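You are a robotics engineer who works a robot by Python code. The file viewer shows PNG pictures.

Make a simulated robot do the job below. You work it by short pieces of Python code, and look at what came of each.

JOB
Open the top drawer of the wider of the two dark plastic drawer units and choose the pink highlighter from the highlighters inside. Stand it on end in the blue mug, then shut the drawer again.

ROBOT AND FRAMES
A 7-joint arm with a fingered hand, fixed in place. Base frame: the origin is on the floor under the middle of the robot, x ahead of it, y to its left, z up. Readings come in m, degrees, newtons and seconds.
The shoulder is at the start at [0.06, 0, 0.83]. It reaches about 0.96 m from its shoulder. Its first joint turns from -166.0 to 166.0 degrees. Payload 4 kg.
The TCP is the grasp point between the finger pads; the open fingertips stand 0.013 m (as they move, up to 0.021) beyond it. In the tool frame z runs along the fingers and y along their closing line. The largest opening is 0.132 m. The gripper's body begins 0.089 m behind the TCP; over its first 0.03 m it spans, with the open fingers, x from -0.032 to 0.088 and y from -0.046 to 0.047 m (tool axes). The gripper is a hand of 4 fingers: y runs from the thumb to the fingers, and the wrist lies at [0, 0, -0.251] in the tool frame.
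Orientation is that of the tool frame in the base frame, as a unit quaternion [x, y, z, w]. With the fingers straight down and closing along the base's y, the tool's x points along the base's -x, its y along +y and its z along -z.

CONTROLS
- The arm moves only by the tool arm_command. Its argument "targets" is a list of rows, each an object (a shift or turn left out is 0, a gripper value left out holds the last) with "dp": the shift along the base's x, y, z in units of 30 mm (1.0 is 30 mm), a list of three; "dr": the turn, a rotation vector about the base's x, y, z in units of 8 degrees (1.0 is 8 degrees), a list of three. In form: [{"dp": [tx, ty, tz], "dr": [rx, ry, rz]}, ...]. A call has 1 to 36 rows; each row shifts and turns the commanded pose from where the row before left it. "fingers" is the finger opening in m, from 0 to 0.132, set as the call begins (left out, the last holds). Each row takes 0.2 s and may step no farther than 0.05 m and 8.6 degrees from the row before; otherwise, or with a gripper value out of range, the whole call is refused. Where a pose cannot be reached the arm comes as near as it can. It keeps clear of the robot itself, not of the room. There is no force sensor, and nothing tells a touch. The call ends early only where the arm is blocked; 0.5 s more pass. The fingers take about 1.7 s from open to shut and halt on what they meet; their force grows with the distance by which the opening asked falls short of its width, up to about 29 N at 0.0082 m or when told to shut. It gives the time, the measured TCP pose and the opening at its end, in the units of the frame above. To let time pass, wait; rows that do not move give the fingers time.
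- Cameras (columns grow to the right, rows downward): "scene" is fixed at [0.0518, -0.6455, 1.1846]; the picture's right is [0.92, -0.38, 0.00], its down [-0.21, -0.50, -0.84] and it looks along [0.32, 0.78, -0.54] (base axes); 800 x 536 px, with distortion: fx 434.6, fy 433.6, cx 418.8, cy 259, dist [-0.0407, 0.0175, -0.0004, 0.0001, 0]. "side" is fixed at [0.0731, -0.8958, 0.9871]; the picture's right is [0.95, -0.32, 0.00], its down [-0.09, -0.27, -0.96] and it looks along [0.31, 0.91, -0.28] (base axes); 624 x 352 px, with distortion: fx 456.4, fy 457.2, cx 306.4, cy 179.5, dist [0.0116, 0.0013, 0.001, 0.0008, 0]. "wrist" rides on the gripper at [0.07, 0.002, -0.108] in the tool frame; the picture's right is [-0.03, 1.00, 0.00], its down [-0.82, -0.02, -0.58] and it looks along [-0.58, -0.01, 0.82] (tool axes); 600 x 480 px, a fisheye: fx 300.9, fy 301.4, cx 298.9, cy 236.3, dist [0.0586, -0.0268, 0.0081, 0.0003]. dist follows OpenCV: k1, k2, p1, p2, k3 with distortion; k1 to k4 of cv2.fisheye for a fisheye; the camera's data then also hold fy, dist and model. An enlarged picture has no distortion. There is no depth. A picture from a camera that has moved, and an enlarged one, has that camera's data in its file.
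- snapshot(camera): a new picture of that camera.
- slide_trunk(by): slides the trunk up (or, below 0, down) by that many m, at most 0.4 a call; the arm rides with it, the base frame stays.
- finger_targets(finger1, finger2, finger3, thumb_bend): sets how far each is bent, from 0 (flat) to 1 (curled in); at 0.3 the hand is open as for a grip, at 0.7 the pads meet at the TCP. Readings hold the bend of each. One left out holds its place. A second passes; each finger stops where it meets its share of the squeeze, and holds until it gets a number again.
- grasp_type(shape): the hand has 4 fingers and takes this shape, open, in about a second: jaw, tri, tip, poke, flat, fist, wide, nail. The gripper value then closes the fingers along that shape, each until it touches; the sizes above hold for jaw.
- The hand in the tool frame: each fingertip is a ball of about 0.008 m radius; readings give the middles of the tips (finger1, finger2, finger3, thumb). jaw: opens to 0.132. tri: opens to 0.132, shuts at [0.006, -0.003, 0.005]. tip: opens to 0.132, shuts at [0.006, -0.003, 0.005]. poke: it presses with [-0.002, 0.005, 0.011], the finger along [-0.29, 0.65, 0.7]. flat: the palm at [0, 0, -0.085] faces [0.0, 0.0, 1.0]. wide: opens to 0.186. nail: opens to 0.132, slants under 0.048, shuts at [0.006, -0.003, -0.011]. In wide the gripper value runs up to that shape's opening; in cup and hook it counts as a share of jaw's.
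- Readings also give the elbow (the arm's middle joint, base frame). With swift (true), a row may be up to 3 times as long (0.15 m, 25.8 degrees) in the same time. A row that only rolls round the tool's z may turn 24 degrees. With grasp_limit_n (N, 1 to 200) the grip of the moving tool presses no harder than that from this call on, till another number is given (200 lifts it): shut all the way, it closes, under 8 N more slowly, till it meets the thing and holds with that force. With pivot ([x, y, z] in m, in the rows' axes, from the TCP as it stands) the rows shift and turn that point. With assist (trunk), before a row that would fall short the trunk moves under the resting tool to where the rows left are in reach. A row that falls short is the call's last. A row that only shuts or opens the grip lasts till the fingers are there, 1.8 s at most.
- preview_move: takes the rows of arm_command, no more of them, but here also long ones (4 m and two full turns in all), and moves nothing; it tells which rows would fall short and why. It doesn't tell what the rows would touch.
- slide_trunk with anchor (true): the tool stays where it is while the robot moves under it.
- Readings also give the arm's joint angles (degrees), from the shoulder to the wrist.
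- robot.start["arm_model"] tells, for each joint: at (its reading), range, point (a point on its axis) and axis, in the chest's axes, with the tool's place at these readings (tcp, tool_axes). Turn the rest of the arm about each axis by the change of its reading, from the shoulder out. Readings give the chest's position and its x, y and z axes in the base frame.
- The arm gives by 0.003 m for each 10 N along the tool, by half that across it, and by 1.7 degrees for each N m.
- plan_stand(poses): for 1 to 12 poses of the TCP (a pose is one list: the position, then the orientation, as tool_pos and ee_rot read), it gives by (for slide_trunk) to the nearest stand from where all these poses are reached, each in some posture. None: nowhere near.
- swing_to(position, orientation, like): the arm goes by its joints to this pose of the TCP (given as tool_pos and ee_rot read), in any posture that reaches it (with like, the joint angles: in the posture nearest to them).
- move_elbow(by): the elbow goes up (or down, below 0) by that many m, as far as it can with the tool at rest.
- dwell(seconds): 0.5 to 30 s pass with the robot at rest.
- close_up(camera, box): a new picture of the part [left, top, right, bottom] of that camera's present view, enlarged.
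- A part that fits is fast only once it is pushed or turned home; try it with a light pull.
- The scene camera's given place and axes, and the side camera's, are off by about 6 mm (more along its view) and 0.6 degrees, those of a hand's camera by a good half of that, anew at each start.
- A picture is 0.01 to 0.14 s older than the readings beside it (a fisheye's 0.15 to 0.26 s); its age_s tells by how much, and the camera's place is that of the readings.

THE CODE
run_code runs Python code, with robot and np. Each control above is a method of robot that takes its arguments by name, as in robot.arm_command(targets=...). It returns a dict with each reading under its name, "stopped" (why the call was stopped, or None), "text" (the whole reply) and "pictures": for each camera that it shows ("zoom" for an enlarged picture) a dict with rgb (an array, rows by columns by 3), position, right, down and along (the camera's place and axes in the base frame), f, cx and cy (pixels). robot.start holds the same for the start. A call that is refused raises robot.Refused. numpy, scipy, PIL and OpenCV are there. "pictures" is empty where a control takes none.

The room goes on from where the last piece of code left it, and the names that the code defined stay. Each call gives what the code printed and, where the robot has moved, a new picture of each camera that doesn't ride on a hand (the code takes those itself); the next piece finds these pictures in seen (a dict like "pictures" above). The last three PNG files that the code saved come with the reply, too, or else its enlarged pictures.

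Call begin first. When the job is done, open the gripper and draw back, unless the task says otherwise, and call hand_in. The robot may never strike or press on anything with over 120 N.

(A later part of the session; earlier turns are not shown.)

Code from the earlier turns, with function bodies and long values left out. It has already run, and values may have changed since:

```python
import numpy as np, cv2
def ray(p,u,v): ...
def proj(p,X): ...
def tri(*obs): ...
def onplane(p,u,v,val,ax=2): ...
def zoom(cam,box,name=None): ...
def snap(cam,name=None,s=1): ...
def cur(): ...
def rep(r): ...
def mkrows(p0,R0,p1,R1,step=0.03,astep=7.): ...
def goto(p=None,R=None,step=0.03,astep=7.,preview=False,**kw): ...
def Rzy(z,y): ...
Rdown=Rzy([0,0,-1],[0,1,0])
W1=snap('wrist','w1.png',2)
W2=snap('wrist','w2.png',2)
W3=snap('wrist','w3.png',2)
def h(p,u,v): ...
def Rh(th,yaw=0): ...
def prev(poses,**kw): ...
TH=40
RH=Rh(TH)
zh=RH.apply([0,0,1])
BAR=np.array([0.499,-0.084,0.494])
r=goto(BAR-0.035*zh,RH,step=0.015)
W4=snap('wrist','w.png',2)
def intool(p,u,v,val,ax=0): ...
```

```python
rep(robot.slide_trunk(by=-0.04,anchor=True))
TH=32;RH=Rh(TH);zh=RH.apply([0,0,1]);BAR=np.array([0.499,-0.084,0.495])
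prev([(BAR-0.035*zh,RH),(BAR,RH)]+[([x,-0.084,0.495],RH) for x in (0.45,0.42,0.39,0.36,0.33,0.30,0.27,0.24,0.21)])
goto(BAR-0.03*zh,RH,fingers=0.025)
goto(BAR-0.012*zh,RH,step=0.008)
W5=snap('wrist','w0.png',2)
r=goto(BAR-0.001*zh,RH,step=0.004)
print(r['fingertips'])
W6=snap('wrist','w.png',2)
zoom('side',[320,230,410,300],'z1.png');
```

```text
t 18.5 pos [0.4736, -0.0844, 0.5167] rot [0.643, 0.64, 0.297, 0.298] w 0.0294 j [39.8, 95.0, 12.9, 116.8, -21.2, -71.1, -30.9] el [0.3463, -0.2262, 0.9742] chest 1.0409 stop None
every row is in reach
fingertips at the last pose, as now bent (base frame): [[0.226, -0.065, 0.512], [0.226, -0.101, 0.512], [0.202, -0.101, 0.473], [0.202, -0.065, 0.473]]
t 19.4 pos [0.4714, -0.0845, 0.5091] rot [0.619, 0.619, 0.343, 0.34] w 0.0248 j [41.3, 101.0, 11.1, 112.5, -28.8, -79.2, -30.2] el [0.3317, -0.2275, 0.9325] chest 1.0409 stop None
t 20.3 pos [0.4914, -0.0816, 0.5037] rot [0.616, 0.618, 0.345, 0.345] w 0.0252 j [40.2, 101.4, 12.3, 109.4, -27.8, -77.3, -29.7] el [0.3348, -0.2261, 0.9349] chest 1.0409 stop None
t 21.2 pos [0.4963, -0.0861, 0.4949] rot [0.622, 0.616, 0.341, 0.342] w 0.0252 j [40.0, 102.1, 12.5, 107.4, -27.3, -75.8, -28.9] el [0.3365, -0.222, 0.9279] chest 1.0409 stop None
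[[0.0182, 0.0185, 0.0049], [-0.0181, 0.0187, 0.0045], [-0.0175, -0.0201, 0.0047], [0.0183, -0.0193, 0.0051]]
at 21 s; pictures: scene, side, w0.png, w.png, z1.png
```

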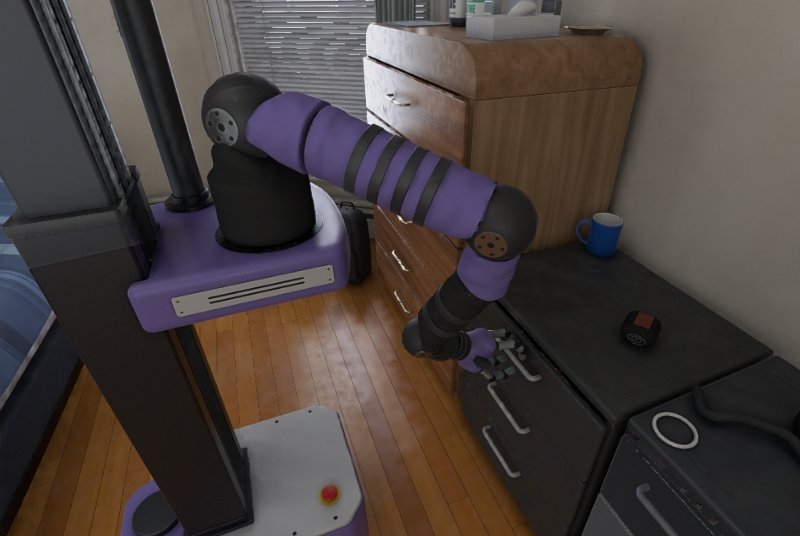

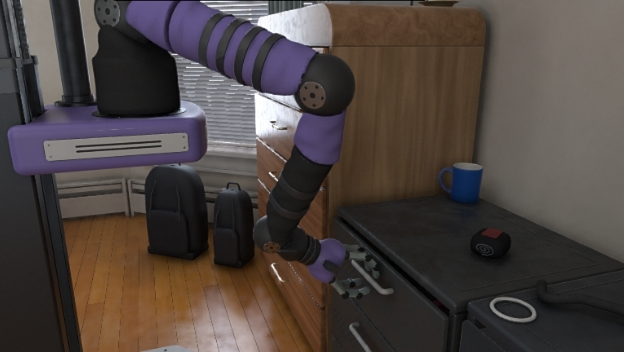

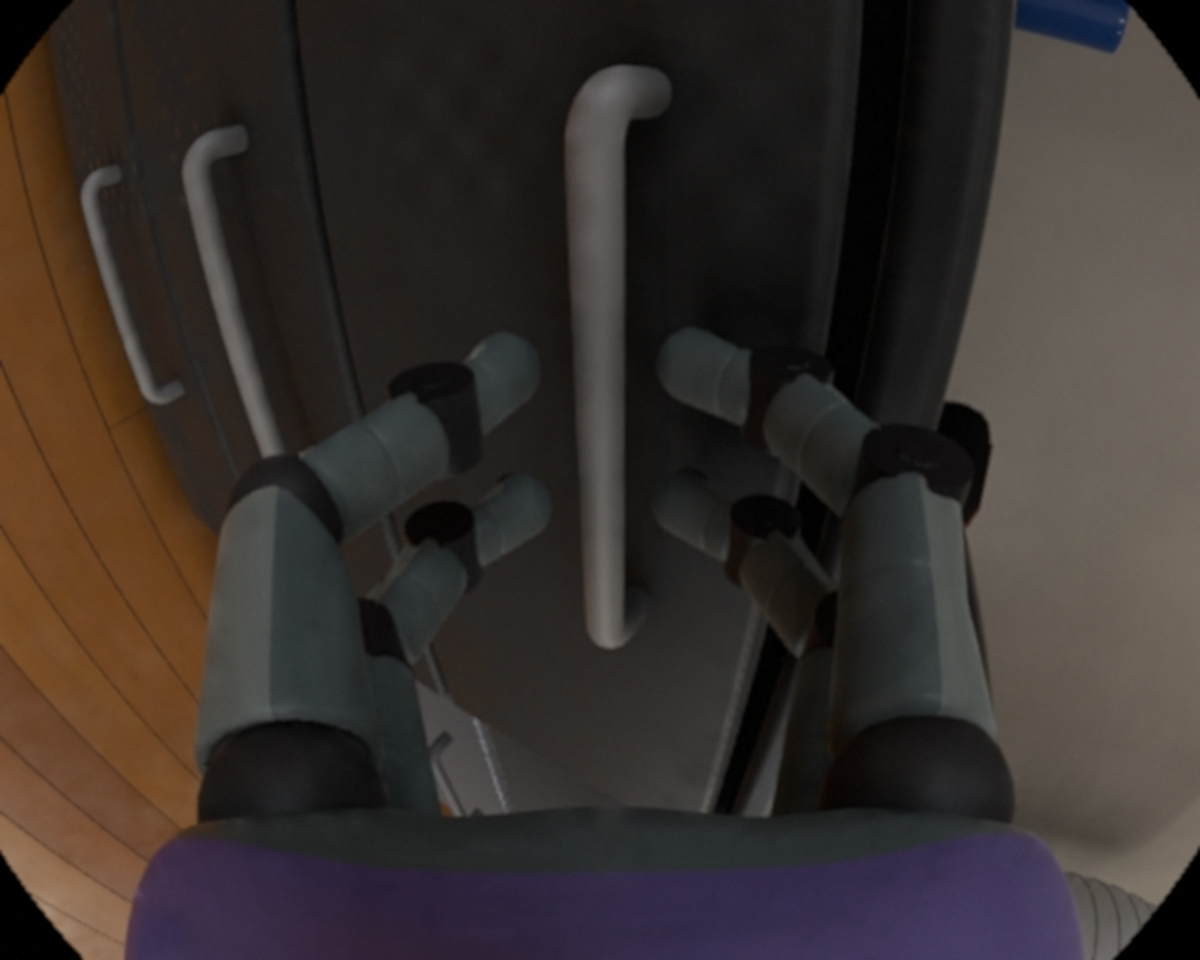

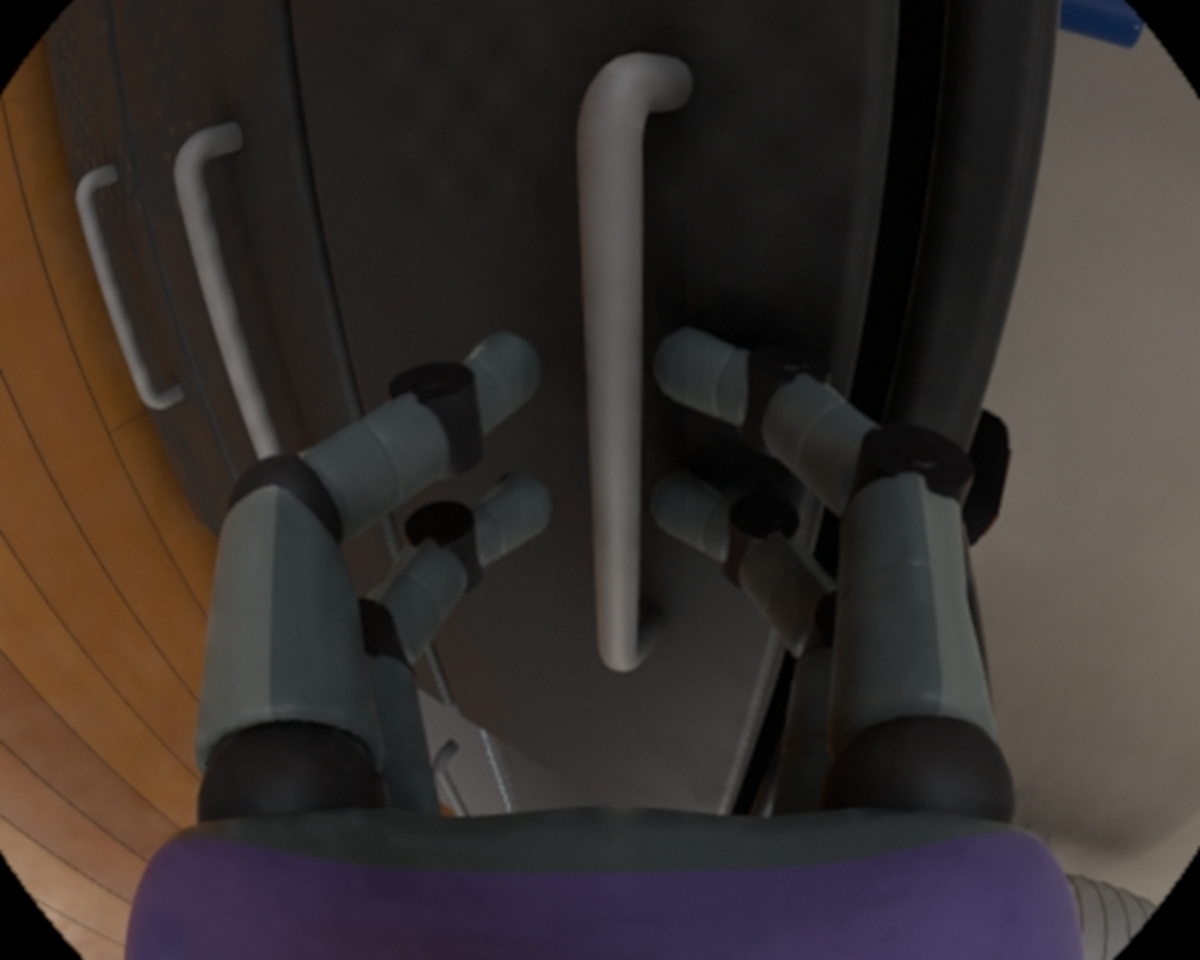

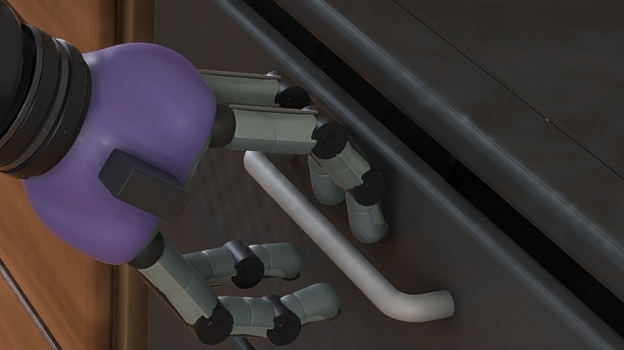

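```python
CMD={'p':cur()[0].copy(),'R':RH}
def sync():
    CMD['p'],CMD['R']=cur()
def go(p=None,R=None,step=0.03,astep=7.,hold=0,**kw):
    p1=CMD['p'].copy() if p is None else np.array(p,float);R1=CMD['R'] if R is None else R
    rows=mkrows(CMD['p'],CMD['R'],p1,R1,step,astep)+[{'dp':[0,0,0]}]*hold
    while rows:
        r=robot.arm_command(targets=rows[:36],**kw);rows=rows[36:]
        if r['stopped']: print(r['text']);break
    rep(r);CMD['p'],CMD['R']=p1,R1
    e=np.linalg.norm(np.array(r['tool_pos'])-p1)
    if r['stopped'] or e>0.008: print('OFF by',e,'-> resync');sync()
    return r
def by(d,**kw): return go(CMD['p']+np.array(d,float),**kw)
r=by(RH.apply([0,0.0015,0.003]),fingers=0.015,hold=3)
print(r['fingertips'])
r=by([0,0,0],fingers=0.0,hold=3)
print(r['fingertips'])
snap('wrist','w0.png',2)
r=by([-0.03,0,0],step=0.006)
print(r['fingertips'])
snap('wrist','w.png',2)
zoom('side',[300,220,410,310],'z1.png');
```

```text
t 22.5 pos [0.4997, -0.0848, 0.4929] rot [0.622, 0.617, 0.34, 0.34] w 0.0143 j [39.7, 102.1, 12.7, 106.9, -26.9, -75.1, -28.8] el [0.3368, -0.2177, 0.926] chest 1.0409 stop None
[[0.0181, 0.0136, 0.0049], [-0.0173, 0.0141, 0.0051], [-0.0183, -0.0172, 0.0056], [0.0185, -0.0147, 0.0055]]
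t 24.0 pos [0.5024, -0.0851, 0.4936] rot [0.622, 0.616, 0.34, 0.343] w 0.0002 j [39.6, 102.1, 13.0, 106.6, -26.6, -75.0, -28.9] el [0.3378, -0.22, 0.9299] chest 1.0409 stop None
[[0.0173, 0.0011, 0.0028], [-0.0183, 0.0036, 0.0038], [-0.0187, -0.0048, 0.0045], [0.0179, -0.0033, 0.0019]]
t 25.4 pos [0.4718, -0.0853, 0.4941] rot [0.622, 0.617, 0.34, 0.343] w 0.0002 j [40.9, 103.1, 10.7, 109.8, -28.5, -79.2, -29.5] el [0.3314, -0.2246, 0.9193] chest 1.0409 stop None
[[0.0173, 0.0011, 0.0028], [-0.0183, 0.0036, 0.0038], [-0.0187, -0.0048, 0.0045], [0.0179, -0.0033, 0.0019]]
at 25 s; pictures: scene, side, w0.png, w.png, z1.png
```

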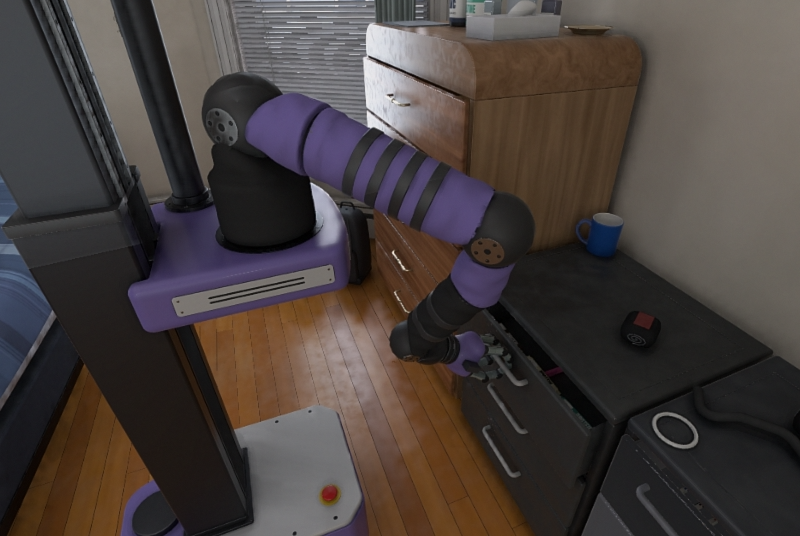

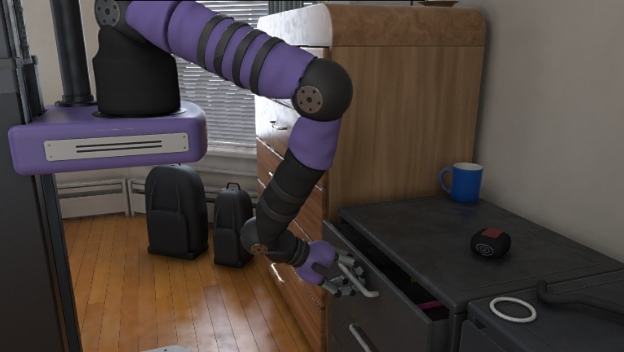

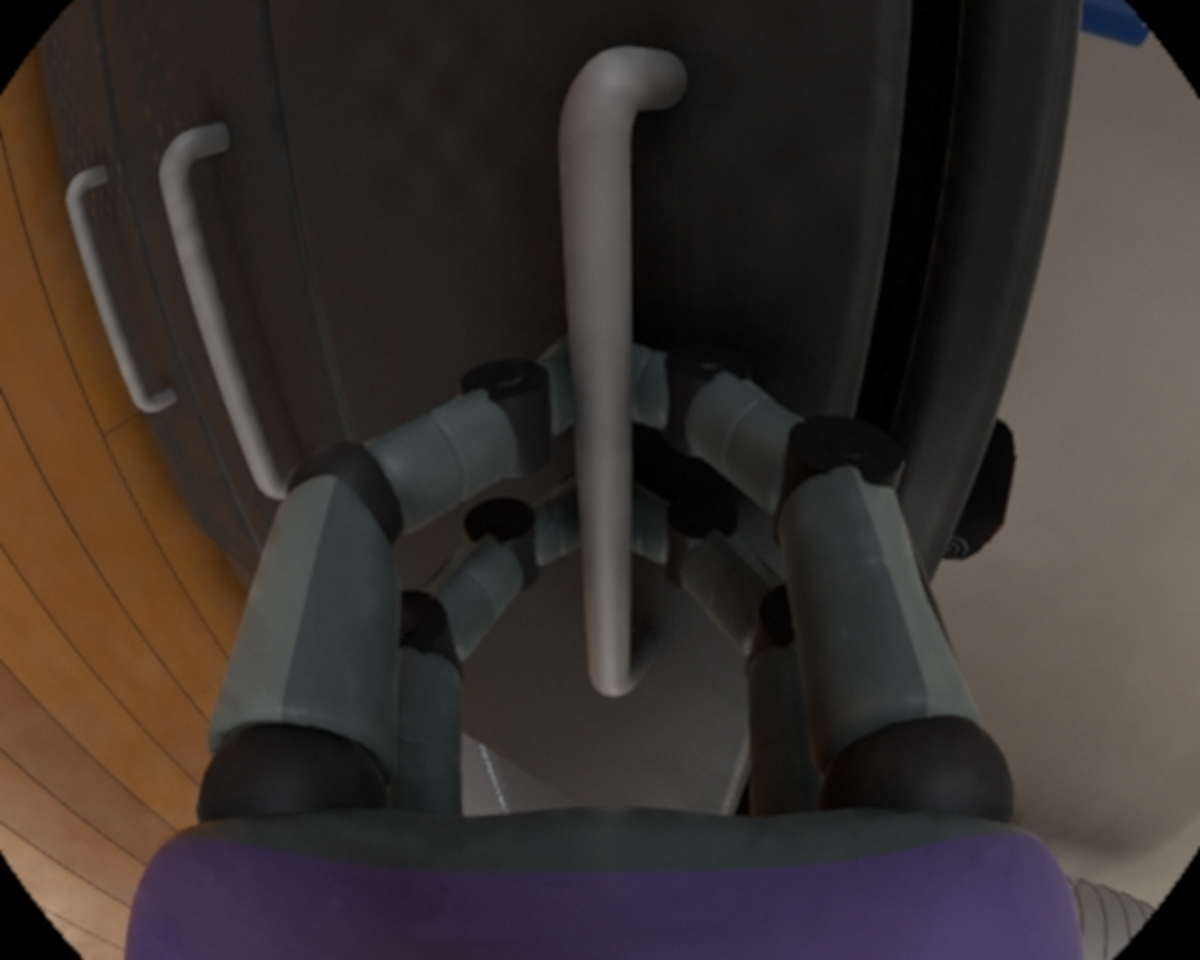

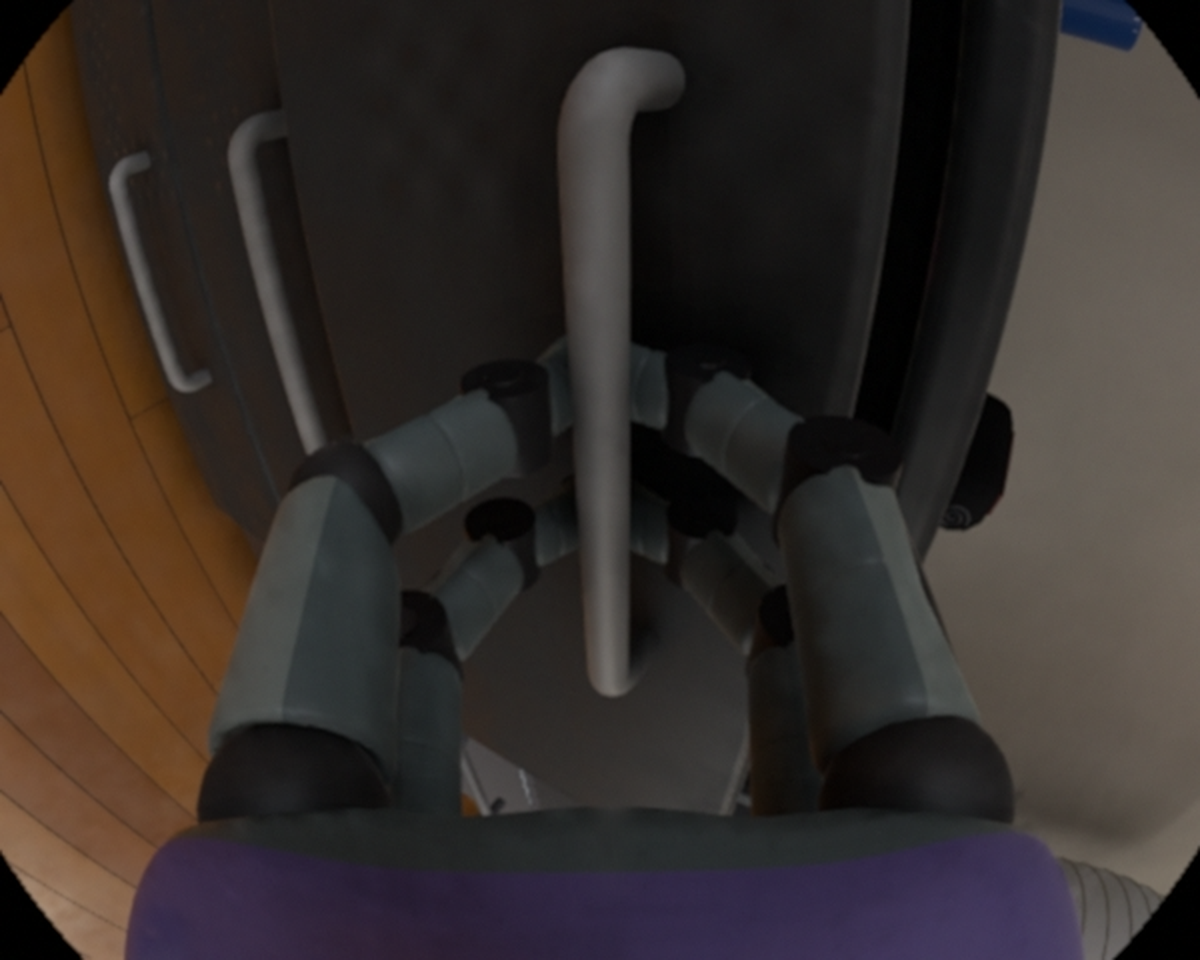

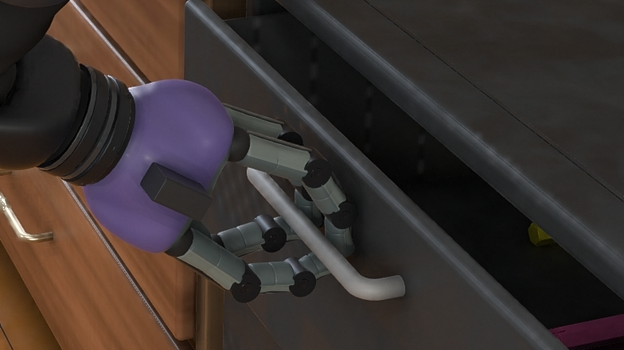

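```python
r=by([-0.08,0,0],step=0.01)
print(r['fingertips'])
r=by([-0.07,0,0],step=0.01)
print(r['fingertips'])
snap('wrist','w.png',1)
zoom('scene',[380,290,640,500],'z1.png');
```

```text
t 27.3 pos [0.392, -0.0855, 0.4922] rot [0.622, 0.616, 0.341, 0.343] w 0.0002 j [45.1, 107.6, 4.1, 115.5, -34.6, -89.2, -31.7] el [0.3023, -0.2403, 0.8922] chest 1.0409 stop None
[[0.0173, 0.0011, 0.0028], [-0.0183, 0.0036, 0.0038], [-0.0187, -0.0048, 0.0045], [0.0179, -0.0033, 0.0019]]
t 29.0 pos [0.3221, -0.085, 0.494] rot [0.622, 0.617, 0.339, 0.344] w 0.0002 j [48.2, 112.4, -3.1, 118.7, -40.1, -98.0, -33.3] el [0.2759, -0.2443, 0.8653] chest 1.0408 stop None
[[0.0173, 0.0011, 0.0028], [-0.0183, 0.0036, 0.0038], [-0.0187, -0.0048, 0.0045], [0.0179, -0.0033, 0.0019]]
at 29 s; pictures: scene, side, w.png, z1.png
```

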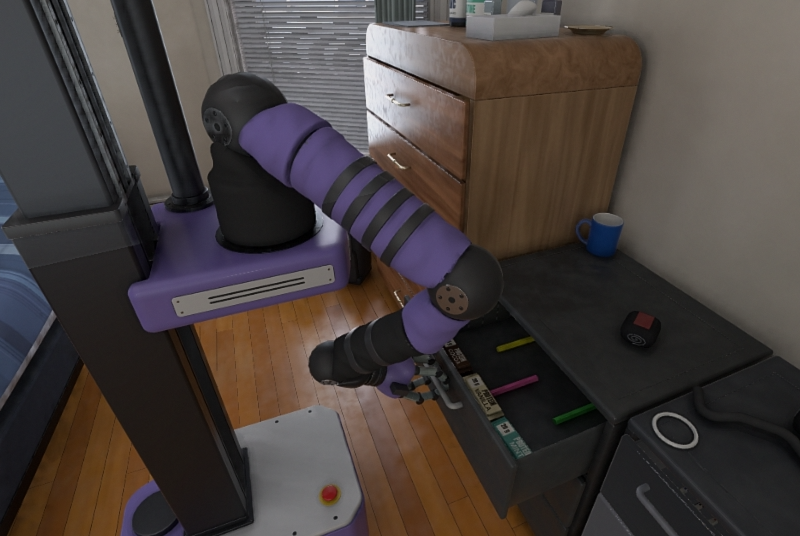

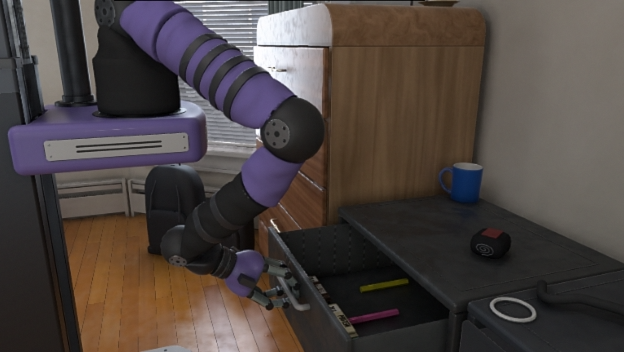

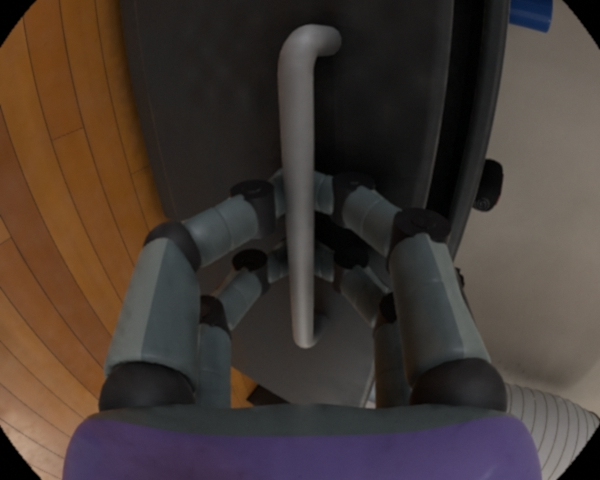

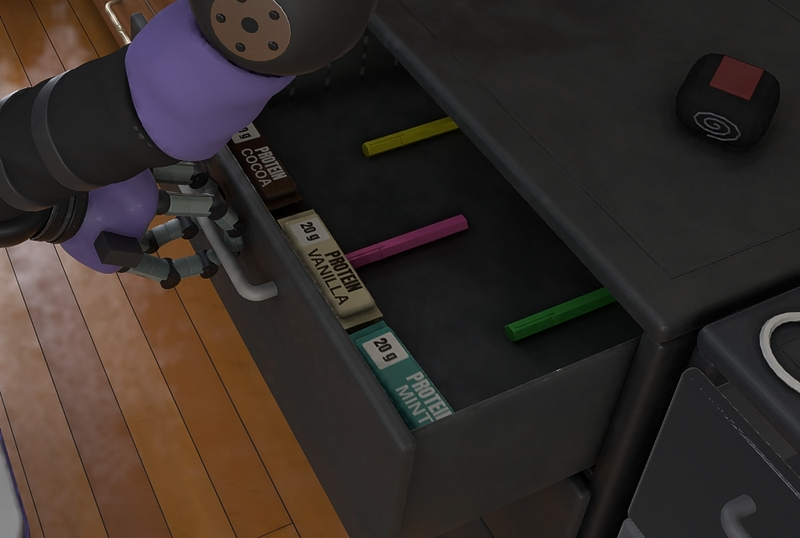

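```python
for i in range(4):
    r=by([-0.02,0,0],step=0.007)
    e=np.array(r['tool_pos'])-CMD['p'];print(e.round(4),r['fingertips'])
    if e[0]>0.0045 or r['stopped'] or r['grip_width']>0.002: break
snap('wrist','w.png',1)
Za=zoom('scene',[380,310,620,500],'z1.png');Zb=zoom('side',[240,230,460,352],'z2.png');
```

```text
t 30.0 pos [0.3016, -0.0844, 0.4945] rot [0.622, 0.616, 0.34, 0.344] w 0.0002 j [53.0, 113.7, -4.4, 119.0, -44.2, -97.7, -36.5] el [0.2544, -0.26, 0.8592] chest 1.0407 stop None
[ 0.002   0.0017 -0.0001] [[0.0173, 0.0011, 0.0028], [-0.0183, 0.0036, 0.0038], [-0.0187, -0.0048, 0.0045], [0.0179, -0.0033, 0.0019]]
t 31.1 pos [0.2819, -0.0852, 0.4937] rot [0.622, 0.616, 0.341, 0.343] w 0.0002 j [57.6, 114.8, -6.1, 119.2, -48.1, -97.2, -39.1] el [0.2273, -0.2717, 0.8501] chest 1.0399 stop None
[ 0.0023  0.0009 -0.0009] [[0.0173, 0.0011, 0.0028], [-0.0183, 0.0036, 0.0038], [-0.0187, -0.0048, 0.0045], [0.0179, -0.0033, 0.0019]]
t 32.2 pos [0.2617, -0.0845, 0.4944] rot [0.622, 0.616, 0.34, 0.344] w 0.0002 j [64.5, 115.7, -7.7, 119.1, -53.1, -95.0, -43.0] el [0.1932, -0.2911, 0.8449] chest 1.0401 stop None
[ 0.0021  0.0016 -0.0002] [[0.0173, 0.0011, 0.0028], [-0.0183, 0.0036, 0.0038], [-0.0187, -0.0048, 0.0045], [0.0179, -0.0033, 0.0019]]
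t 33.2 pos [0.2421, -0.0848, 0.4947] rot [0.621, 0.616, 0.341, 0.343] w 0.0002 j [69.5, 116.3, -9.8, 119.0, -57.0, -93.9, -45.2] el [0.1642, -0.2979, 0.8443] chest 1.0398 stop None
[0.0025 0.0013 0.0001] [[0.0173, 0.0011, 0.0028], [-0.0183, 0.0036, 0.0038], [-0.0187, -0.0048, 0.0045], [0.0179, -0.0033, 0.0019]]
at 33 s; pictures: scene, side, w.png, z1.png, z2.png
```

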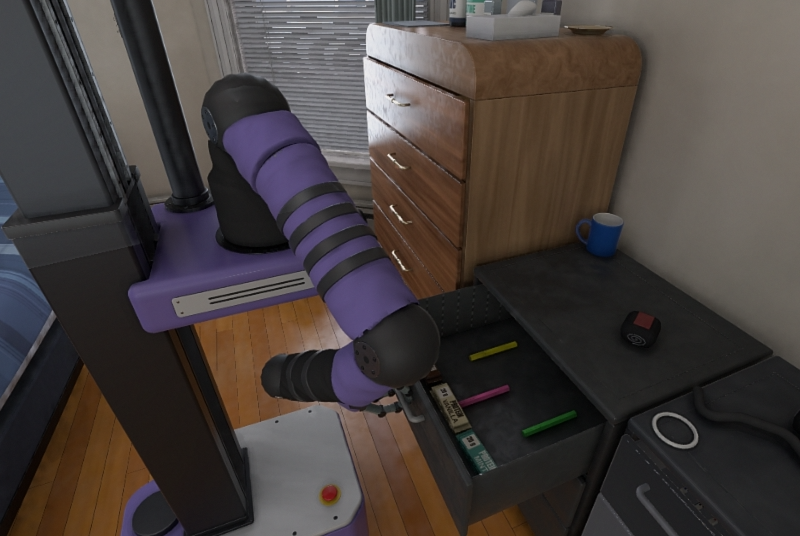

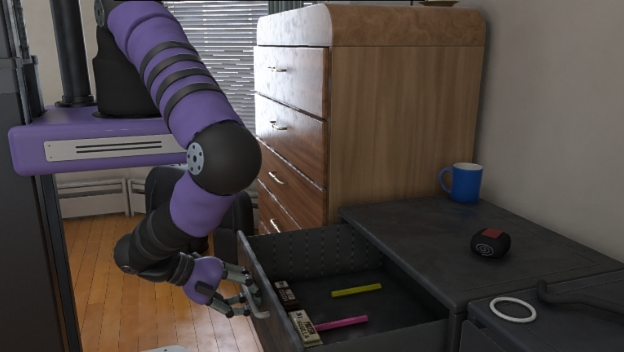

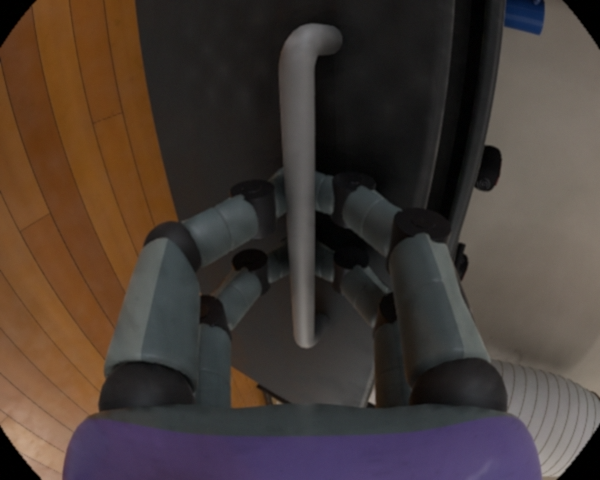

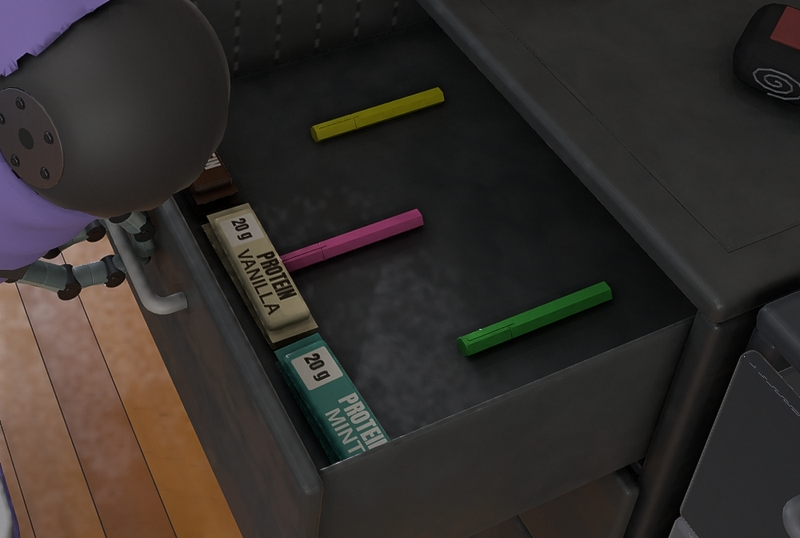

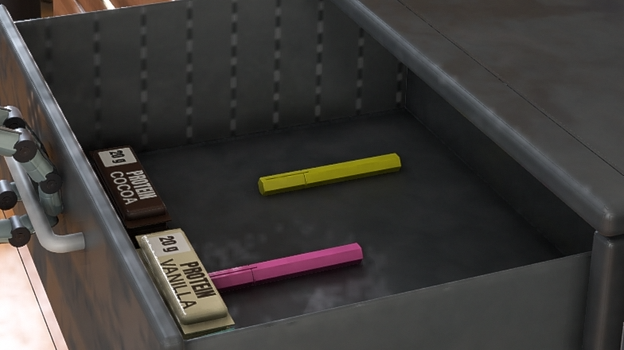

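```python
r=by(-0.003*zh,fingers=0.027,hold=4)
r=by(-0.03*zh,step=0.008)
snap('wrist','w.png',1)
prev([([0.21,-0.10,0.60],Rh(32)),([0.34,-0.12,0.62],Rh(40)),([0.42,-0.1,0.66],Rh(90)),([0.42,-0.1,0.66],Rdown)])
print('pink end',tri((Za,420,216),(Zb,360,252)),'yellow',tri((Za,440,94),(Zb,398,160)),tri((Za,315,133),(Zb,263,186)))
```

```text
t 34.6 pos [0.2374, -0.0855, 0.4962] rot [0.622, 0.616, 0.342, 0.342] w 0.0299 j [69.7, 116.2, -10.5, 119.2, -57.6, -94.2, -45.1] el [0.1621, -0.2993, 0.8424] chest 1.0398 stop None
t 35.9 pos [0.2123, -0.0854, 0.5118] rot [0.622, 0.616, 0.342, 0.342] w 0.0273 j [78.8, 114.6, -13.0, 121.7, -64.2, -90.7, -50.0] el [0.1142, -0.3176, 0.8528] chest 1.0404 stop None
would fall short: row 2, 3, 4 (row 2: the arm would meet the robot's body; short by 0.127 m and 7.0 degrees; another posture of the arm reaches the last pose; with assist the robot looks for a place from which the rows are in reach)
fingertips at the last pose, as now bent (base frame): [[0.402, -0.078, 0.655], [0.438, -0.078, 0.655], [0.438, -0.121, 0.655], [0.402, -0.122, 0.655]]
pink end (array([ 0.4871, -0.1085,  0.4154]), [0.0049, 0.0049]) yellow (array([5.767e-01, 5.000e-04, 4.207e-01]), [0.0048, 0.0048]) (array([0.4518, 0.0045, 0.4166]), [0.0047, 0.0047])
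at 36 s; pictures: scene, side, w.png
```

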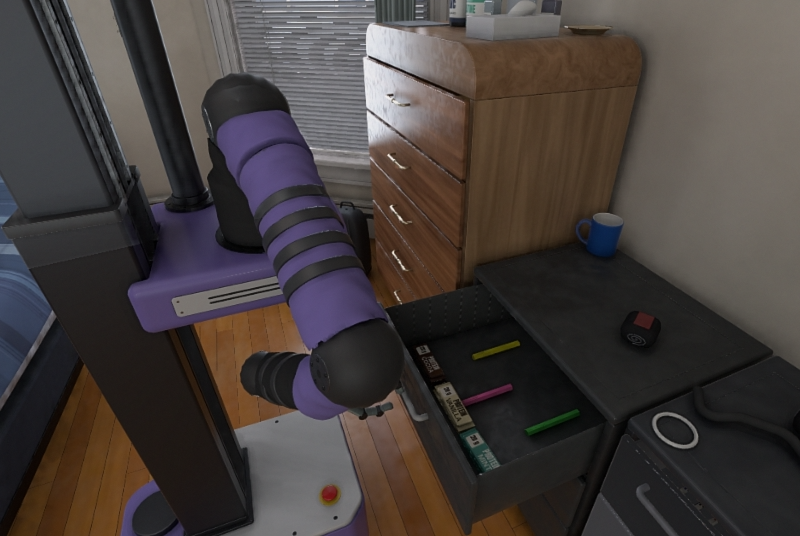

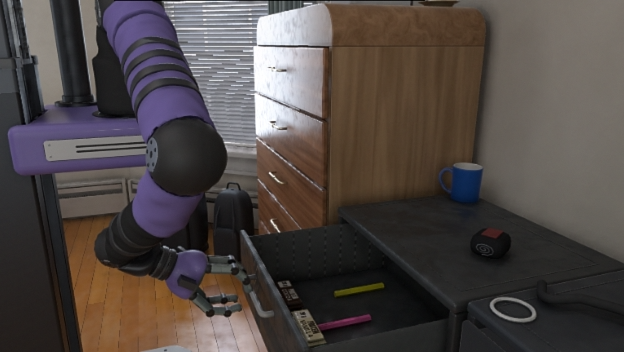

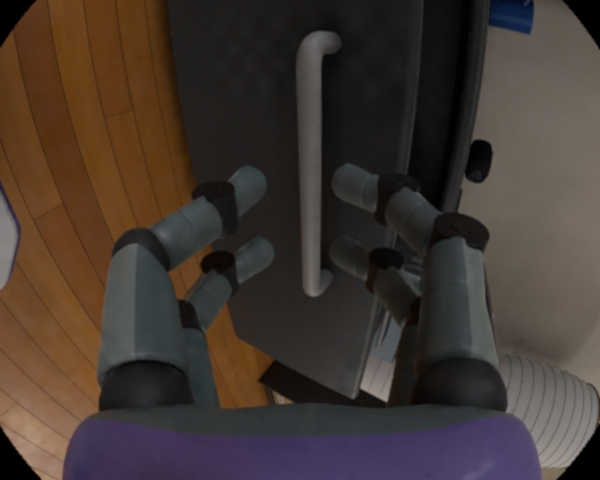

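```python
rep(robot.slide_trunk(by=0.095));sync();CMD['R']=RH
prev([([0.42,-0.085,0.607],Rh(32)),([0.43,-0.1,0.66],Rh(90)),([0.43,-0.1,0.66],Rdown)])
```

```text
t 37.5 pos [0.2103, -0.0844, 0.6066] rot [0.622, 0.616, 0.342, 0.342] w 0.0273 j [79.0, 114.3, -13.0, 122.3, -64.5, -90.7, -50.4] el [0.1108, -0.3176, 0.9457] chest 1.1329 stop None
every row is in reach
fingertips at the last pose, as now bent (base frame): [[0.413, -0.078, 0.655], [0.449, -0.078, 0.655], [0.45, -0.121, 0.655], [0.414, -0.122, 0.655]]
at 38 s; pictures: scene, side
```

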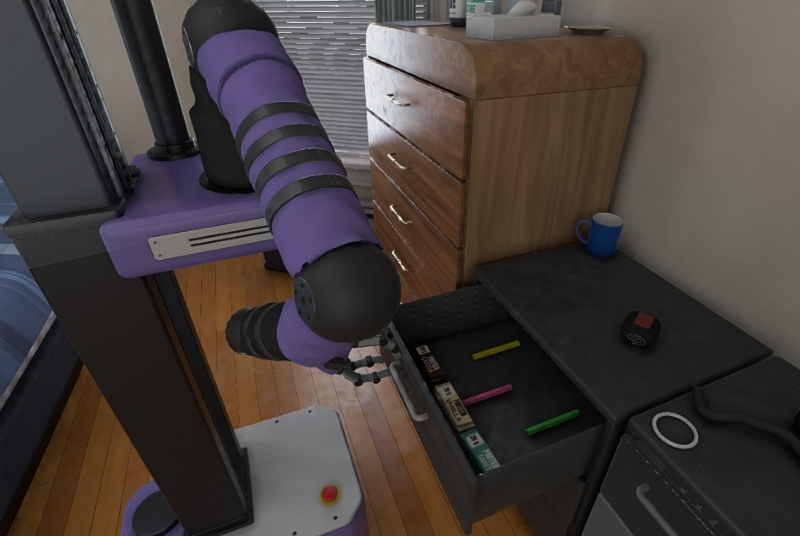

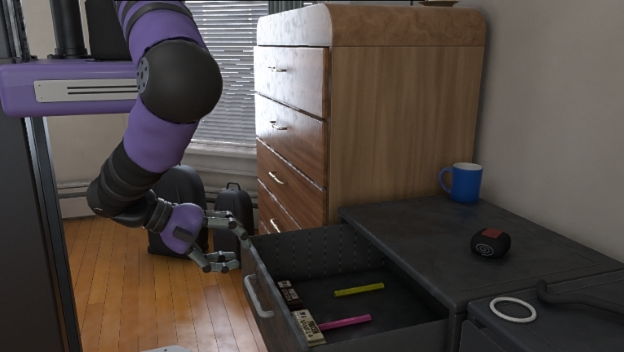

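```python
go([0.42,-0.085,0.612],Rh(32),step=0.02)
go([0.43,-0.1,0.66],Rh(90))
go([0.43,-0.1,0.66],Rdown,fingers=0.10,hold=2)
A1=snap('wrist','w0.png',2)
go([0.43,-0.1,0.56],Rdown,hold=1)
A2=snap('wrist','w.png',2)
```

```text
t 40.2 pos [0.4206, -0.0849, 0.6124] rot [0.622, 0.616, 0.342, 0.342] w 0.0273 j [64.8, 106.9, 16.6, 118.4, -40.1, -73.0, -50.6] el [0.2157, -0.3058, 0.9925] chest 1.1348 stop None
t 42.4 pos [0.4323, -0.1021, 0.6587] rot [0.708, 0.706, 0.001, -0.001] w 0.0273 j [16.6, 68.3, 1.5, 113.1, 47.9, -1.8, -63.7] el [0.4027, -0.1033, 1.2393] chest 1.1406 stop None
t 45.4 pos [0.4319, -0.1016, 0.661] rot [0.0, 1.0, -0.003, 0.002] w 0.0978 j [14.9, 68.1, -0.3, 113.6, -1.1, -2.1, -104.0] el [0.4044, -0.0911, 1.2433] chest 1.1404 stop None
t 46.7 pos [0.4315, -0.1004, 0.5588] rot [0.001, 1.0, -0.003, 0.002] w 0.0978 j [14.6, 83.9, -0.4, 100.5, -2.4, -4.7, -102.1] el [0.4206, -0.0952, 1.1409] chest 1.1404 stop None
at 47 s; pictures: scene, side, w0.png, w.png
```

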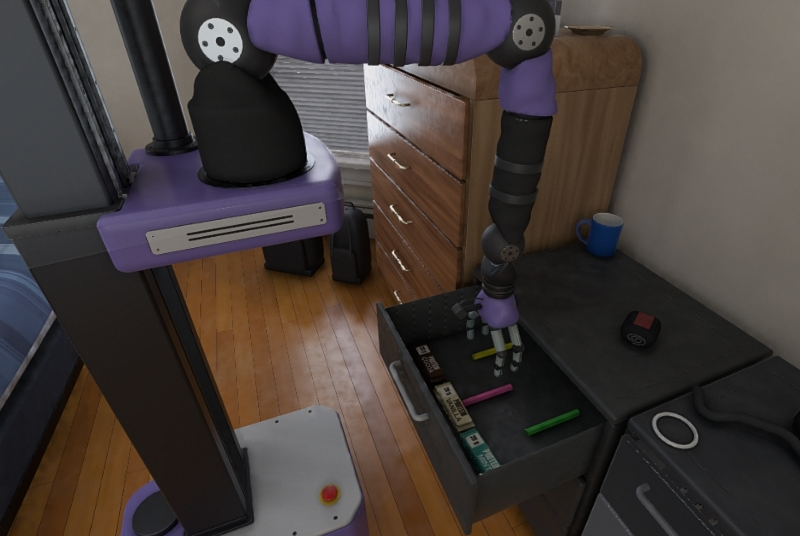

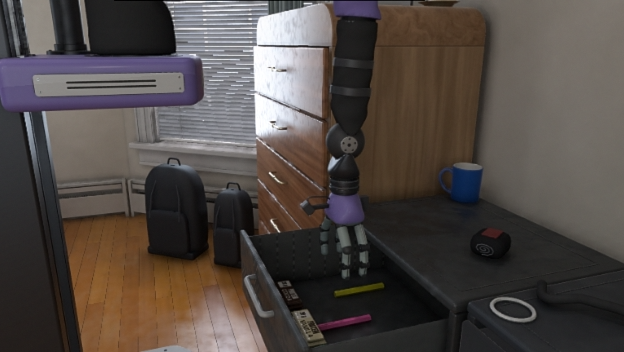

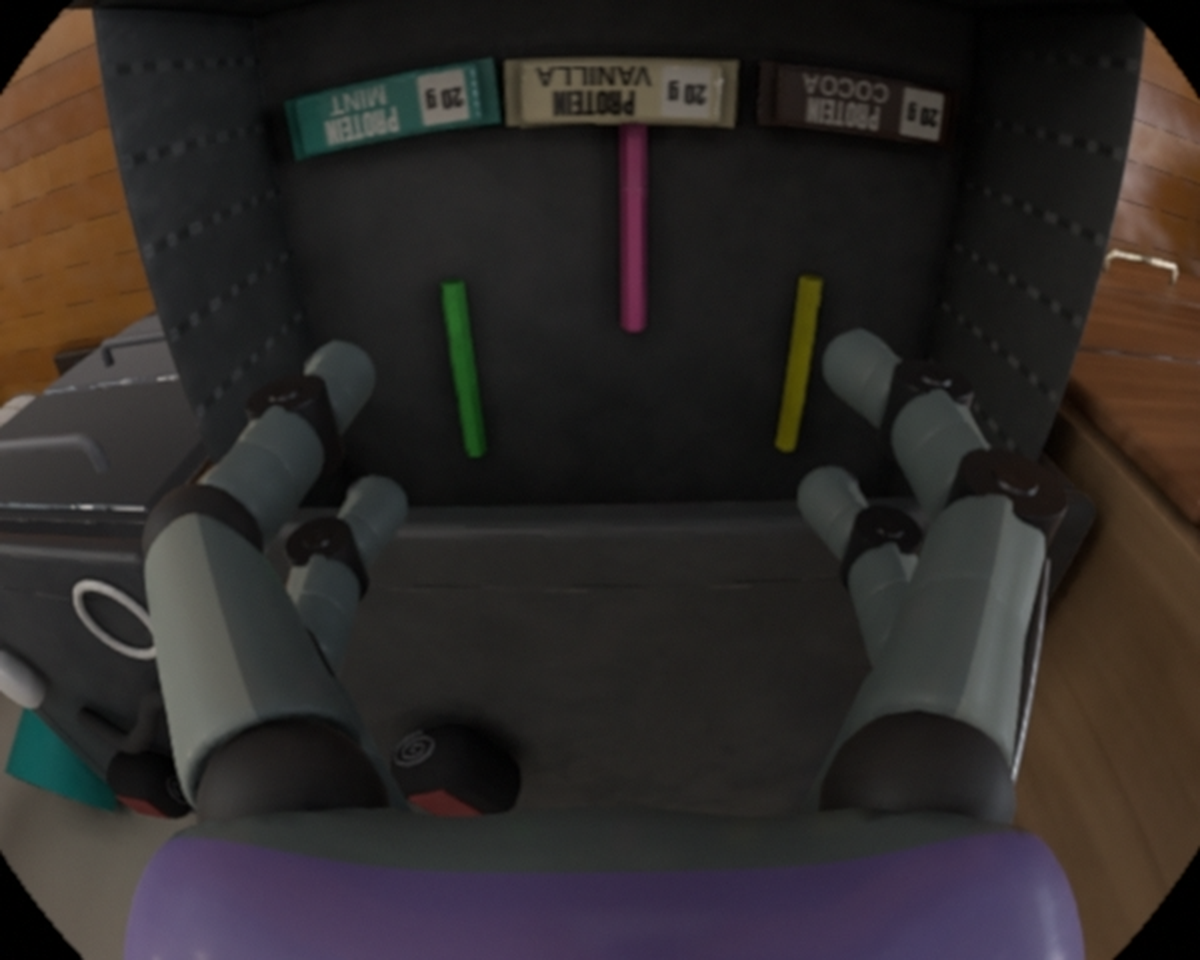

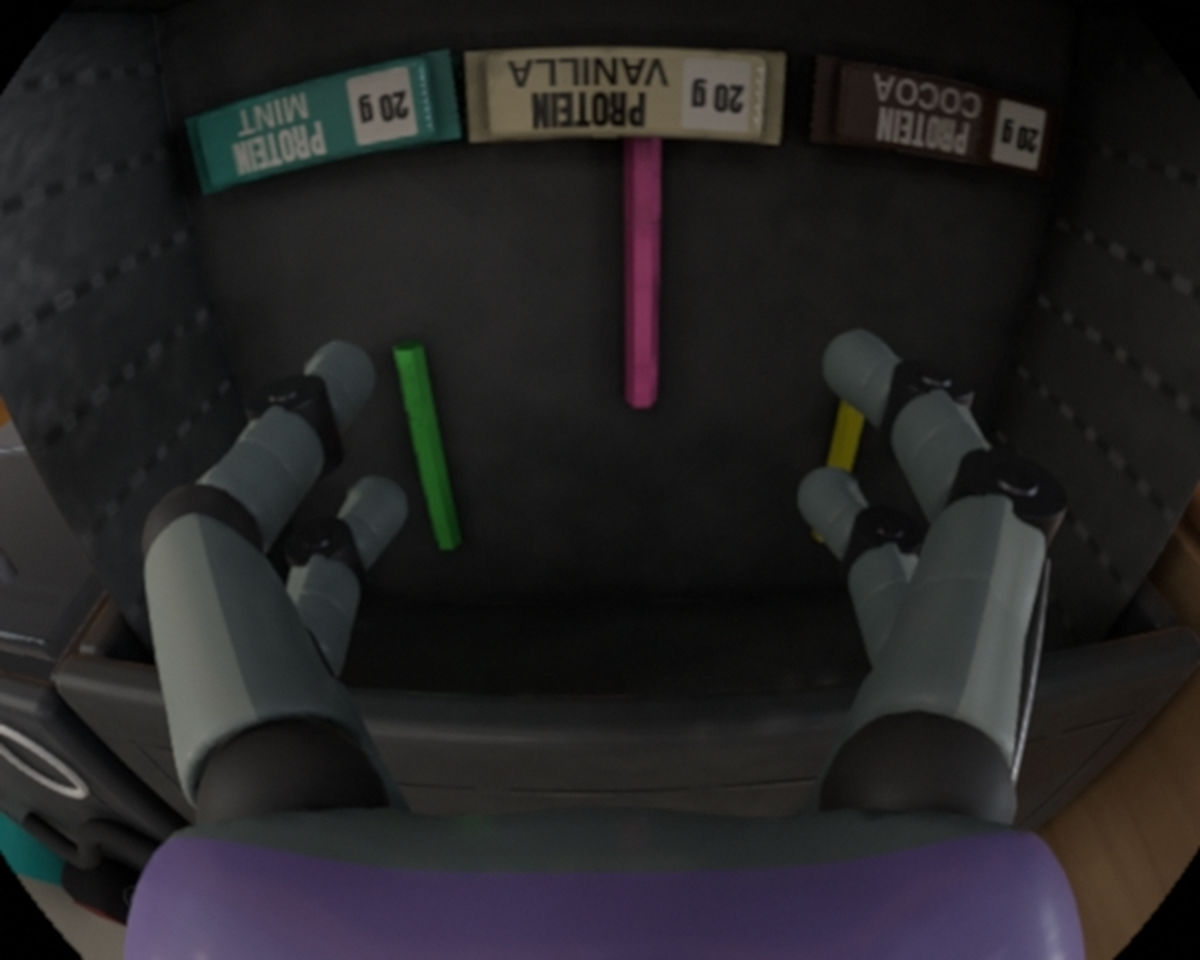

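```python
Za=zoom('scene',[420,360,530,440],'z1.png');Zb=zoom('side',[280,290,390,352],'z2.png');Zc=zoom('wrist',[220,10,410,130],'z3.png')
print('pink back end',tri(h(A1,633,328),h(A2,641,402)))
print('pink front vis',tri(h(A1,633,126),h(A2,643,139)))
print('green',tri(h(A1,454,284),h(A2,409,346)),tri(h(A1,475,454),h(A2,450,545)))
print('van',tri(h(A1,505,126),h(A2,468,141)),tri(h(A1,735,127),h(A2,782,144)),tri(h(A1,505,60),h(A2,466,52)))
```

```text
pink back end (array([ 0.5219, -0.0794,  0.369 ]), [0.0001, 0.0001])
pink front vis (array([ 0.3874, -0.0747,  0.2951]), [0.0008, 0.0008])
green (array([ 0.4819, -0.2023,  0.3739]), [0.0016, 0.0016]) (array([ 0.6222, -0.2044,  0.3742]), [0.0001, 0.0001])
van (array([ 0.3784, -0.1553,  0.391 ]), [0.0014, 0.0014]) (array([ 0.3812, -0.019 ,  0.3901]), [0.0009, 0.0009]) (array([ 0.3409, -0.1485,  0.4164]), [0.0009, 0.0009])
at 47 s; pictures: z1.png, z2.png, z3.png
```

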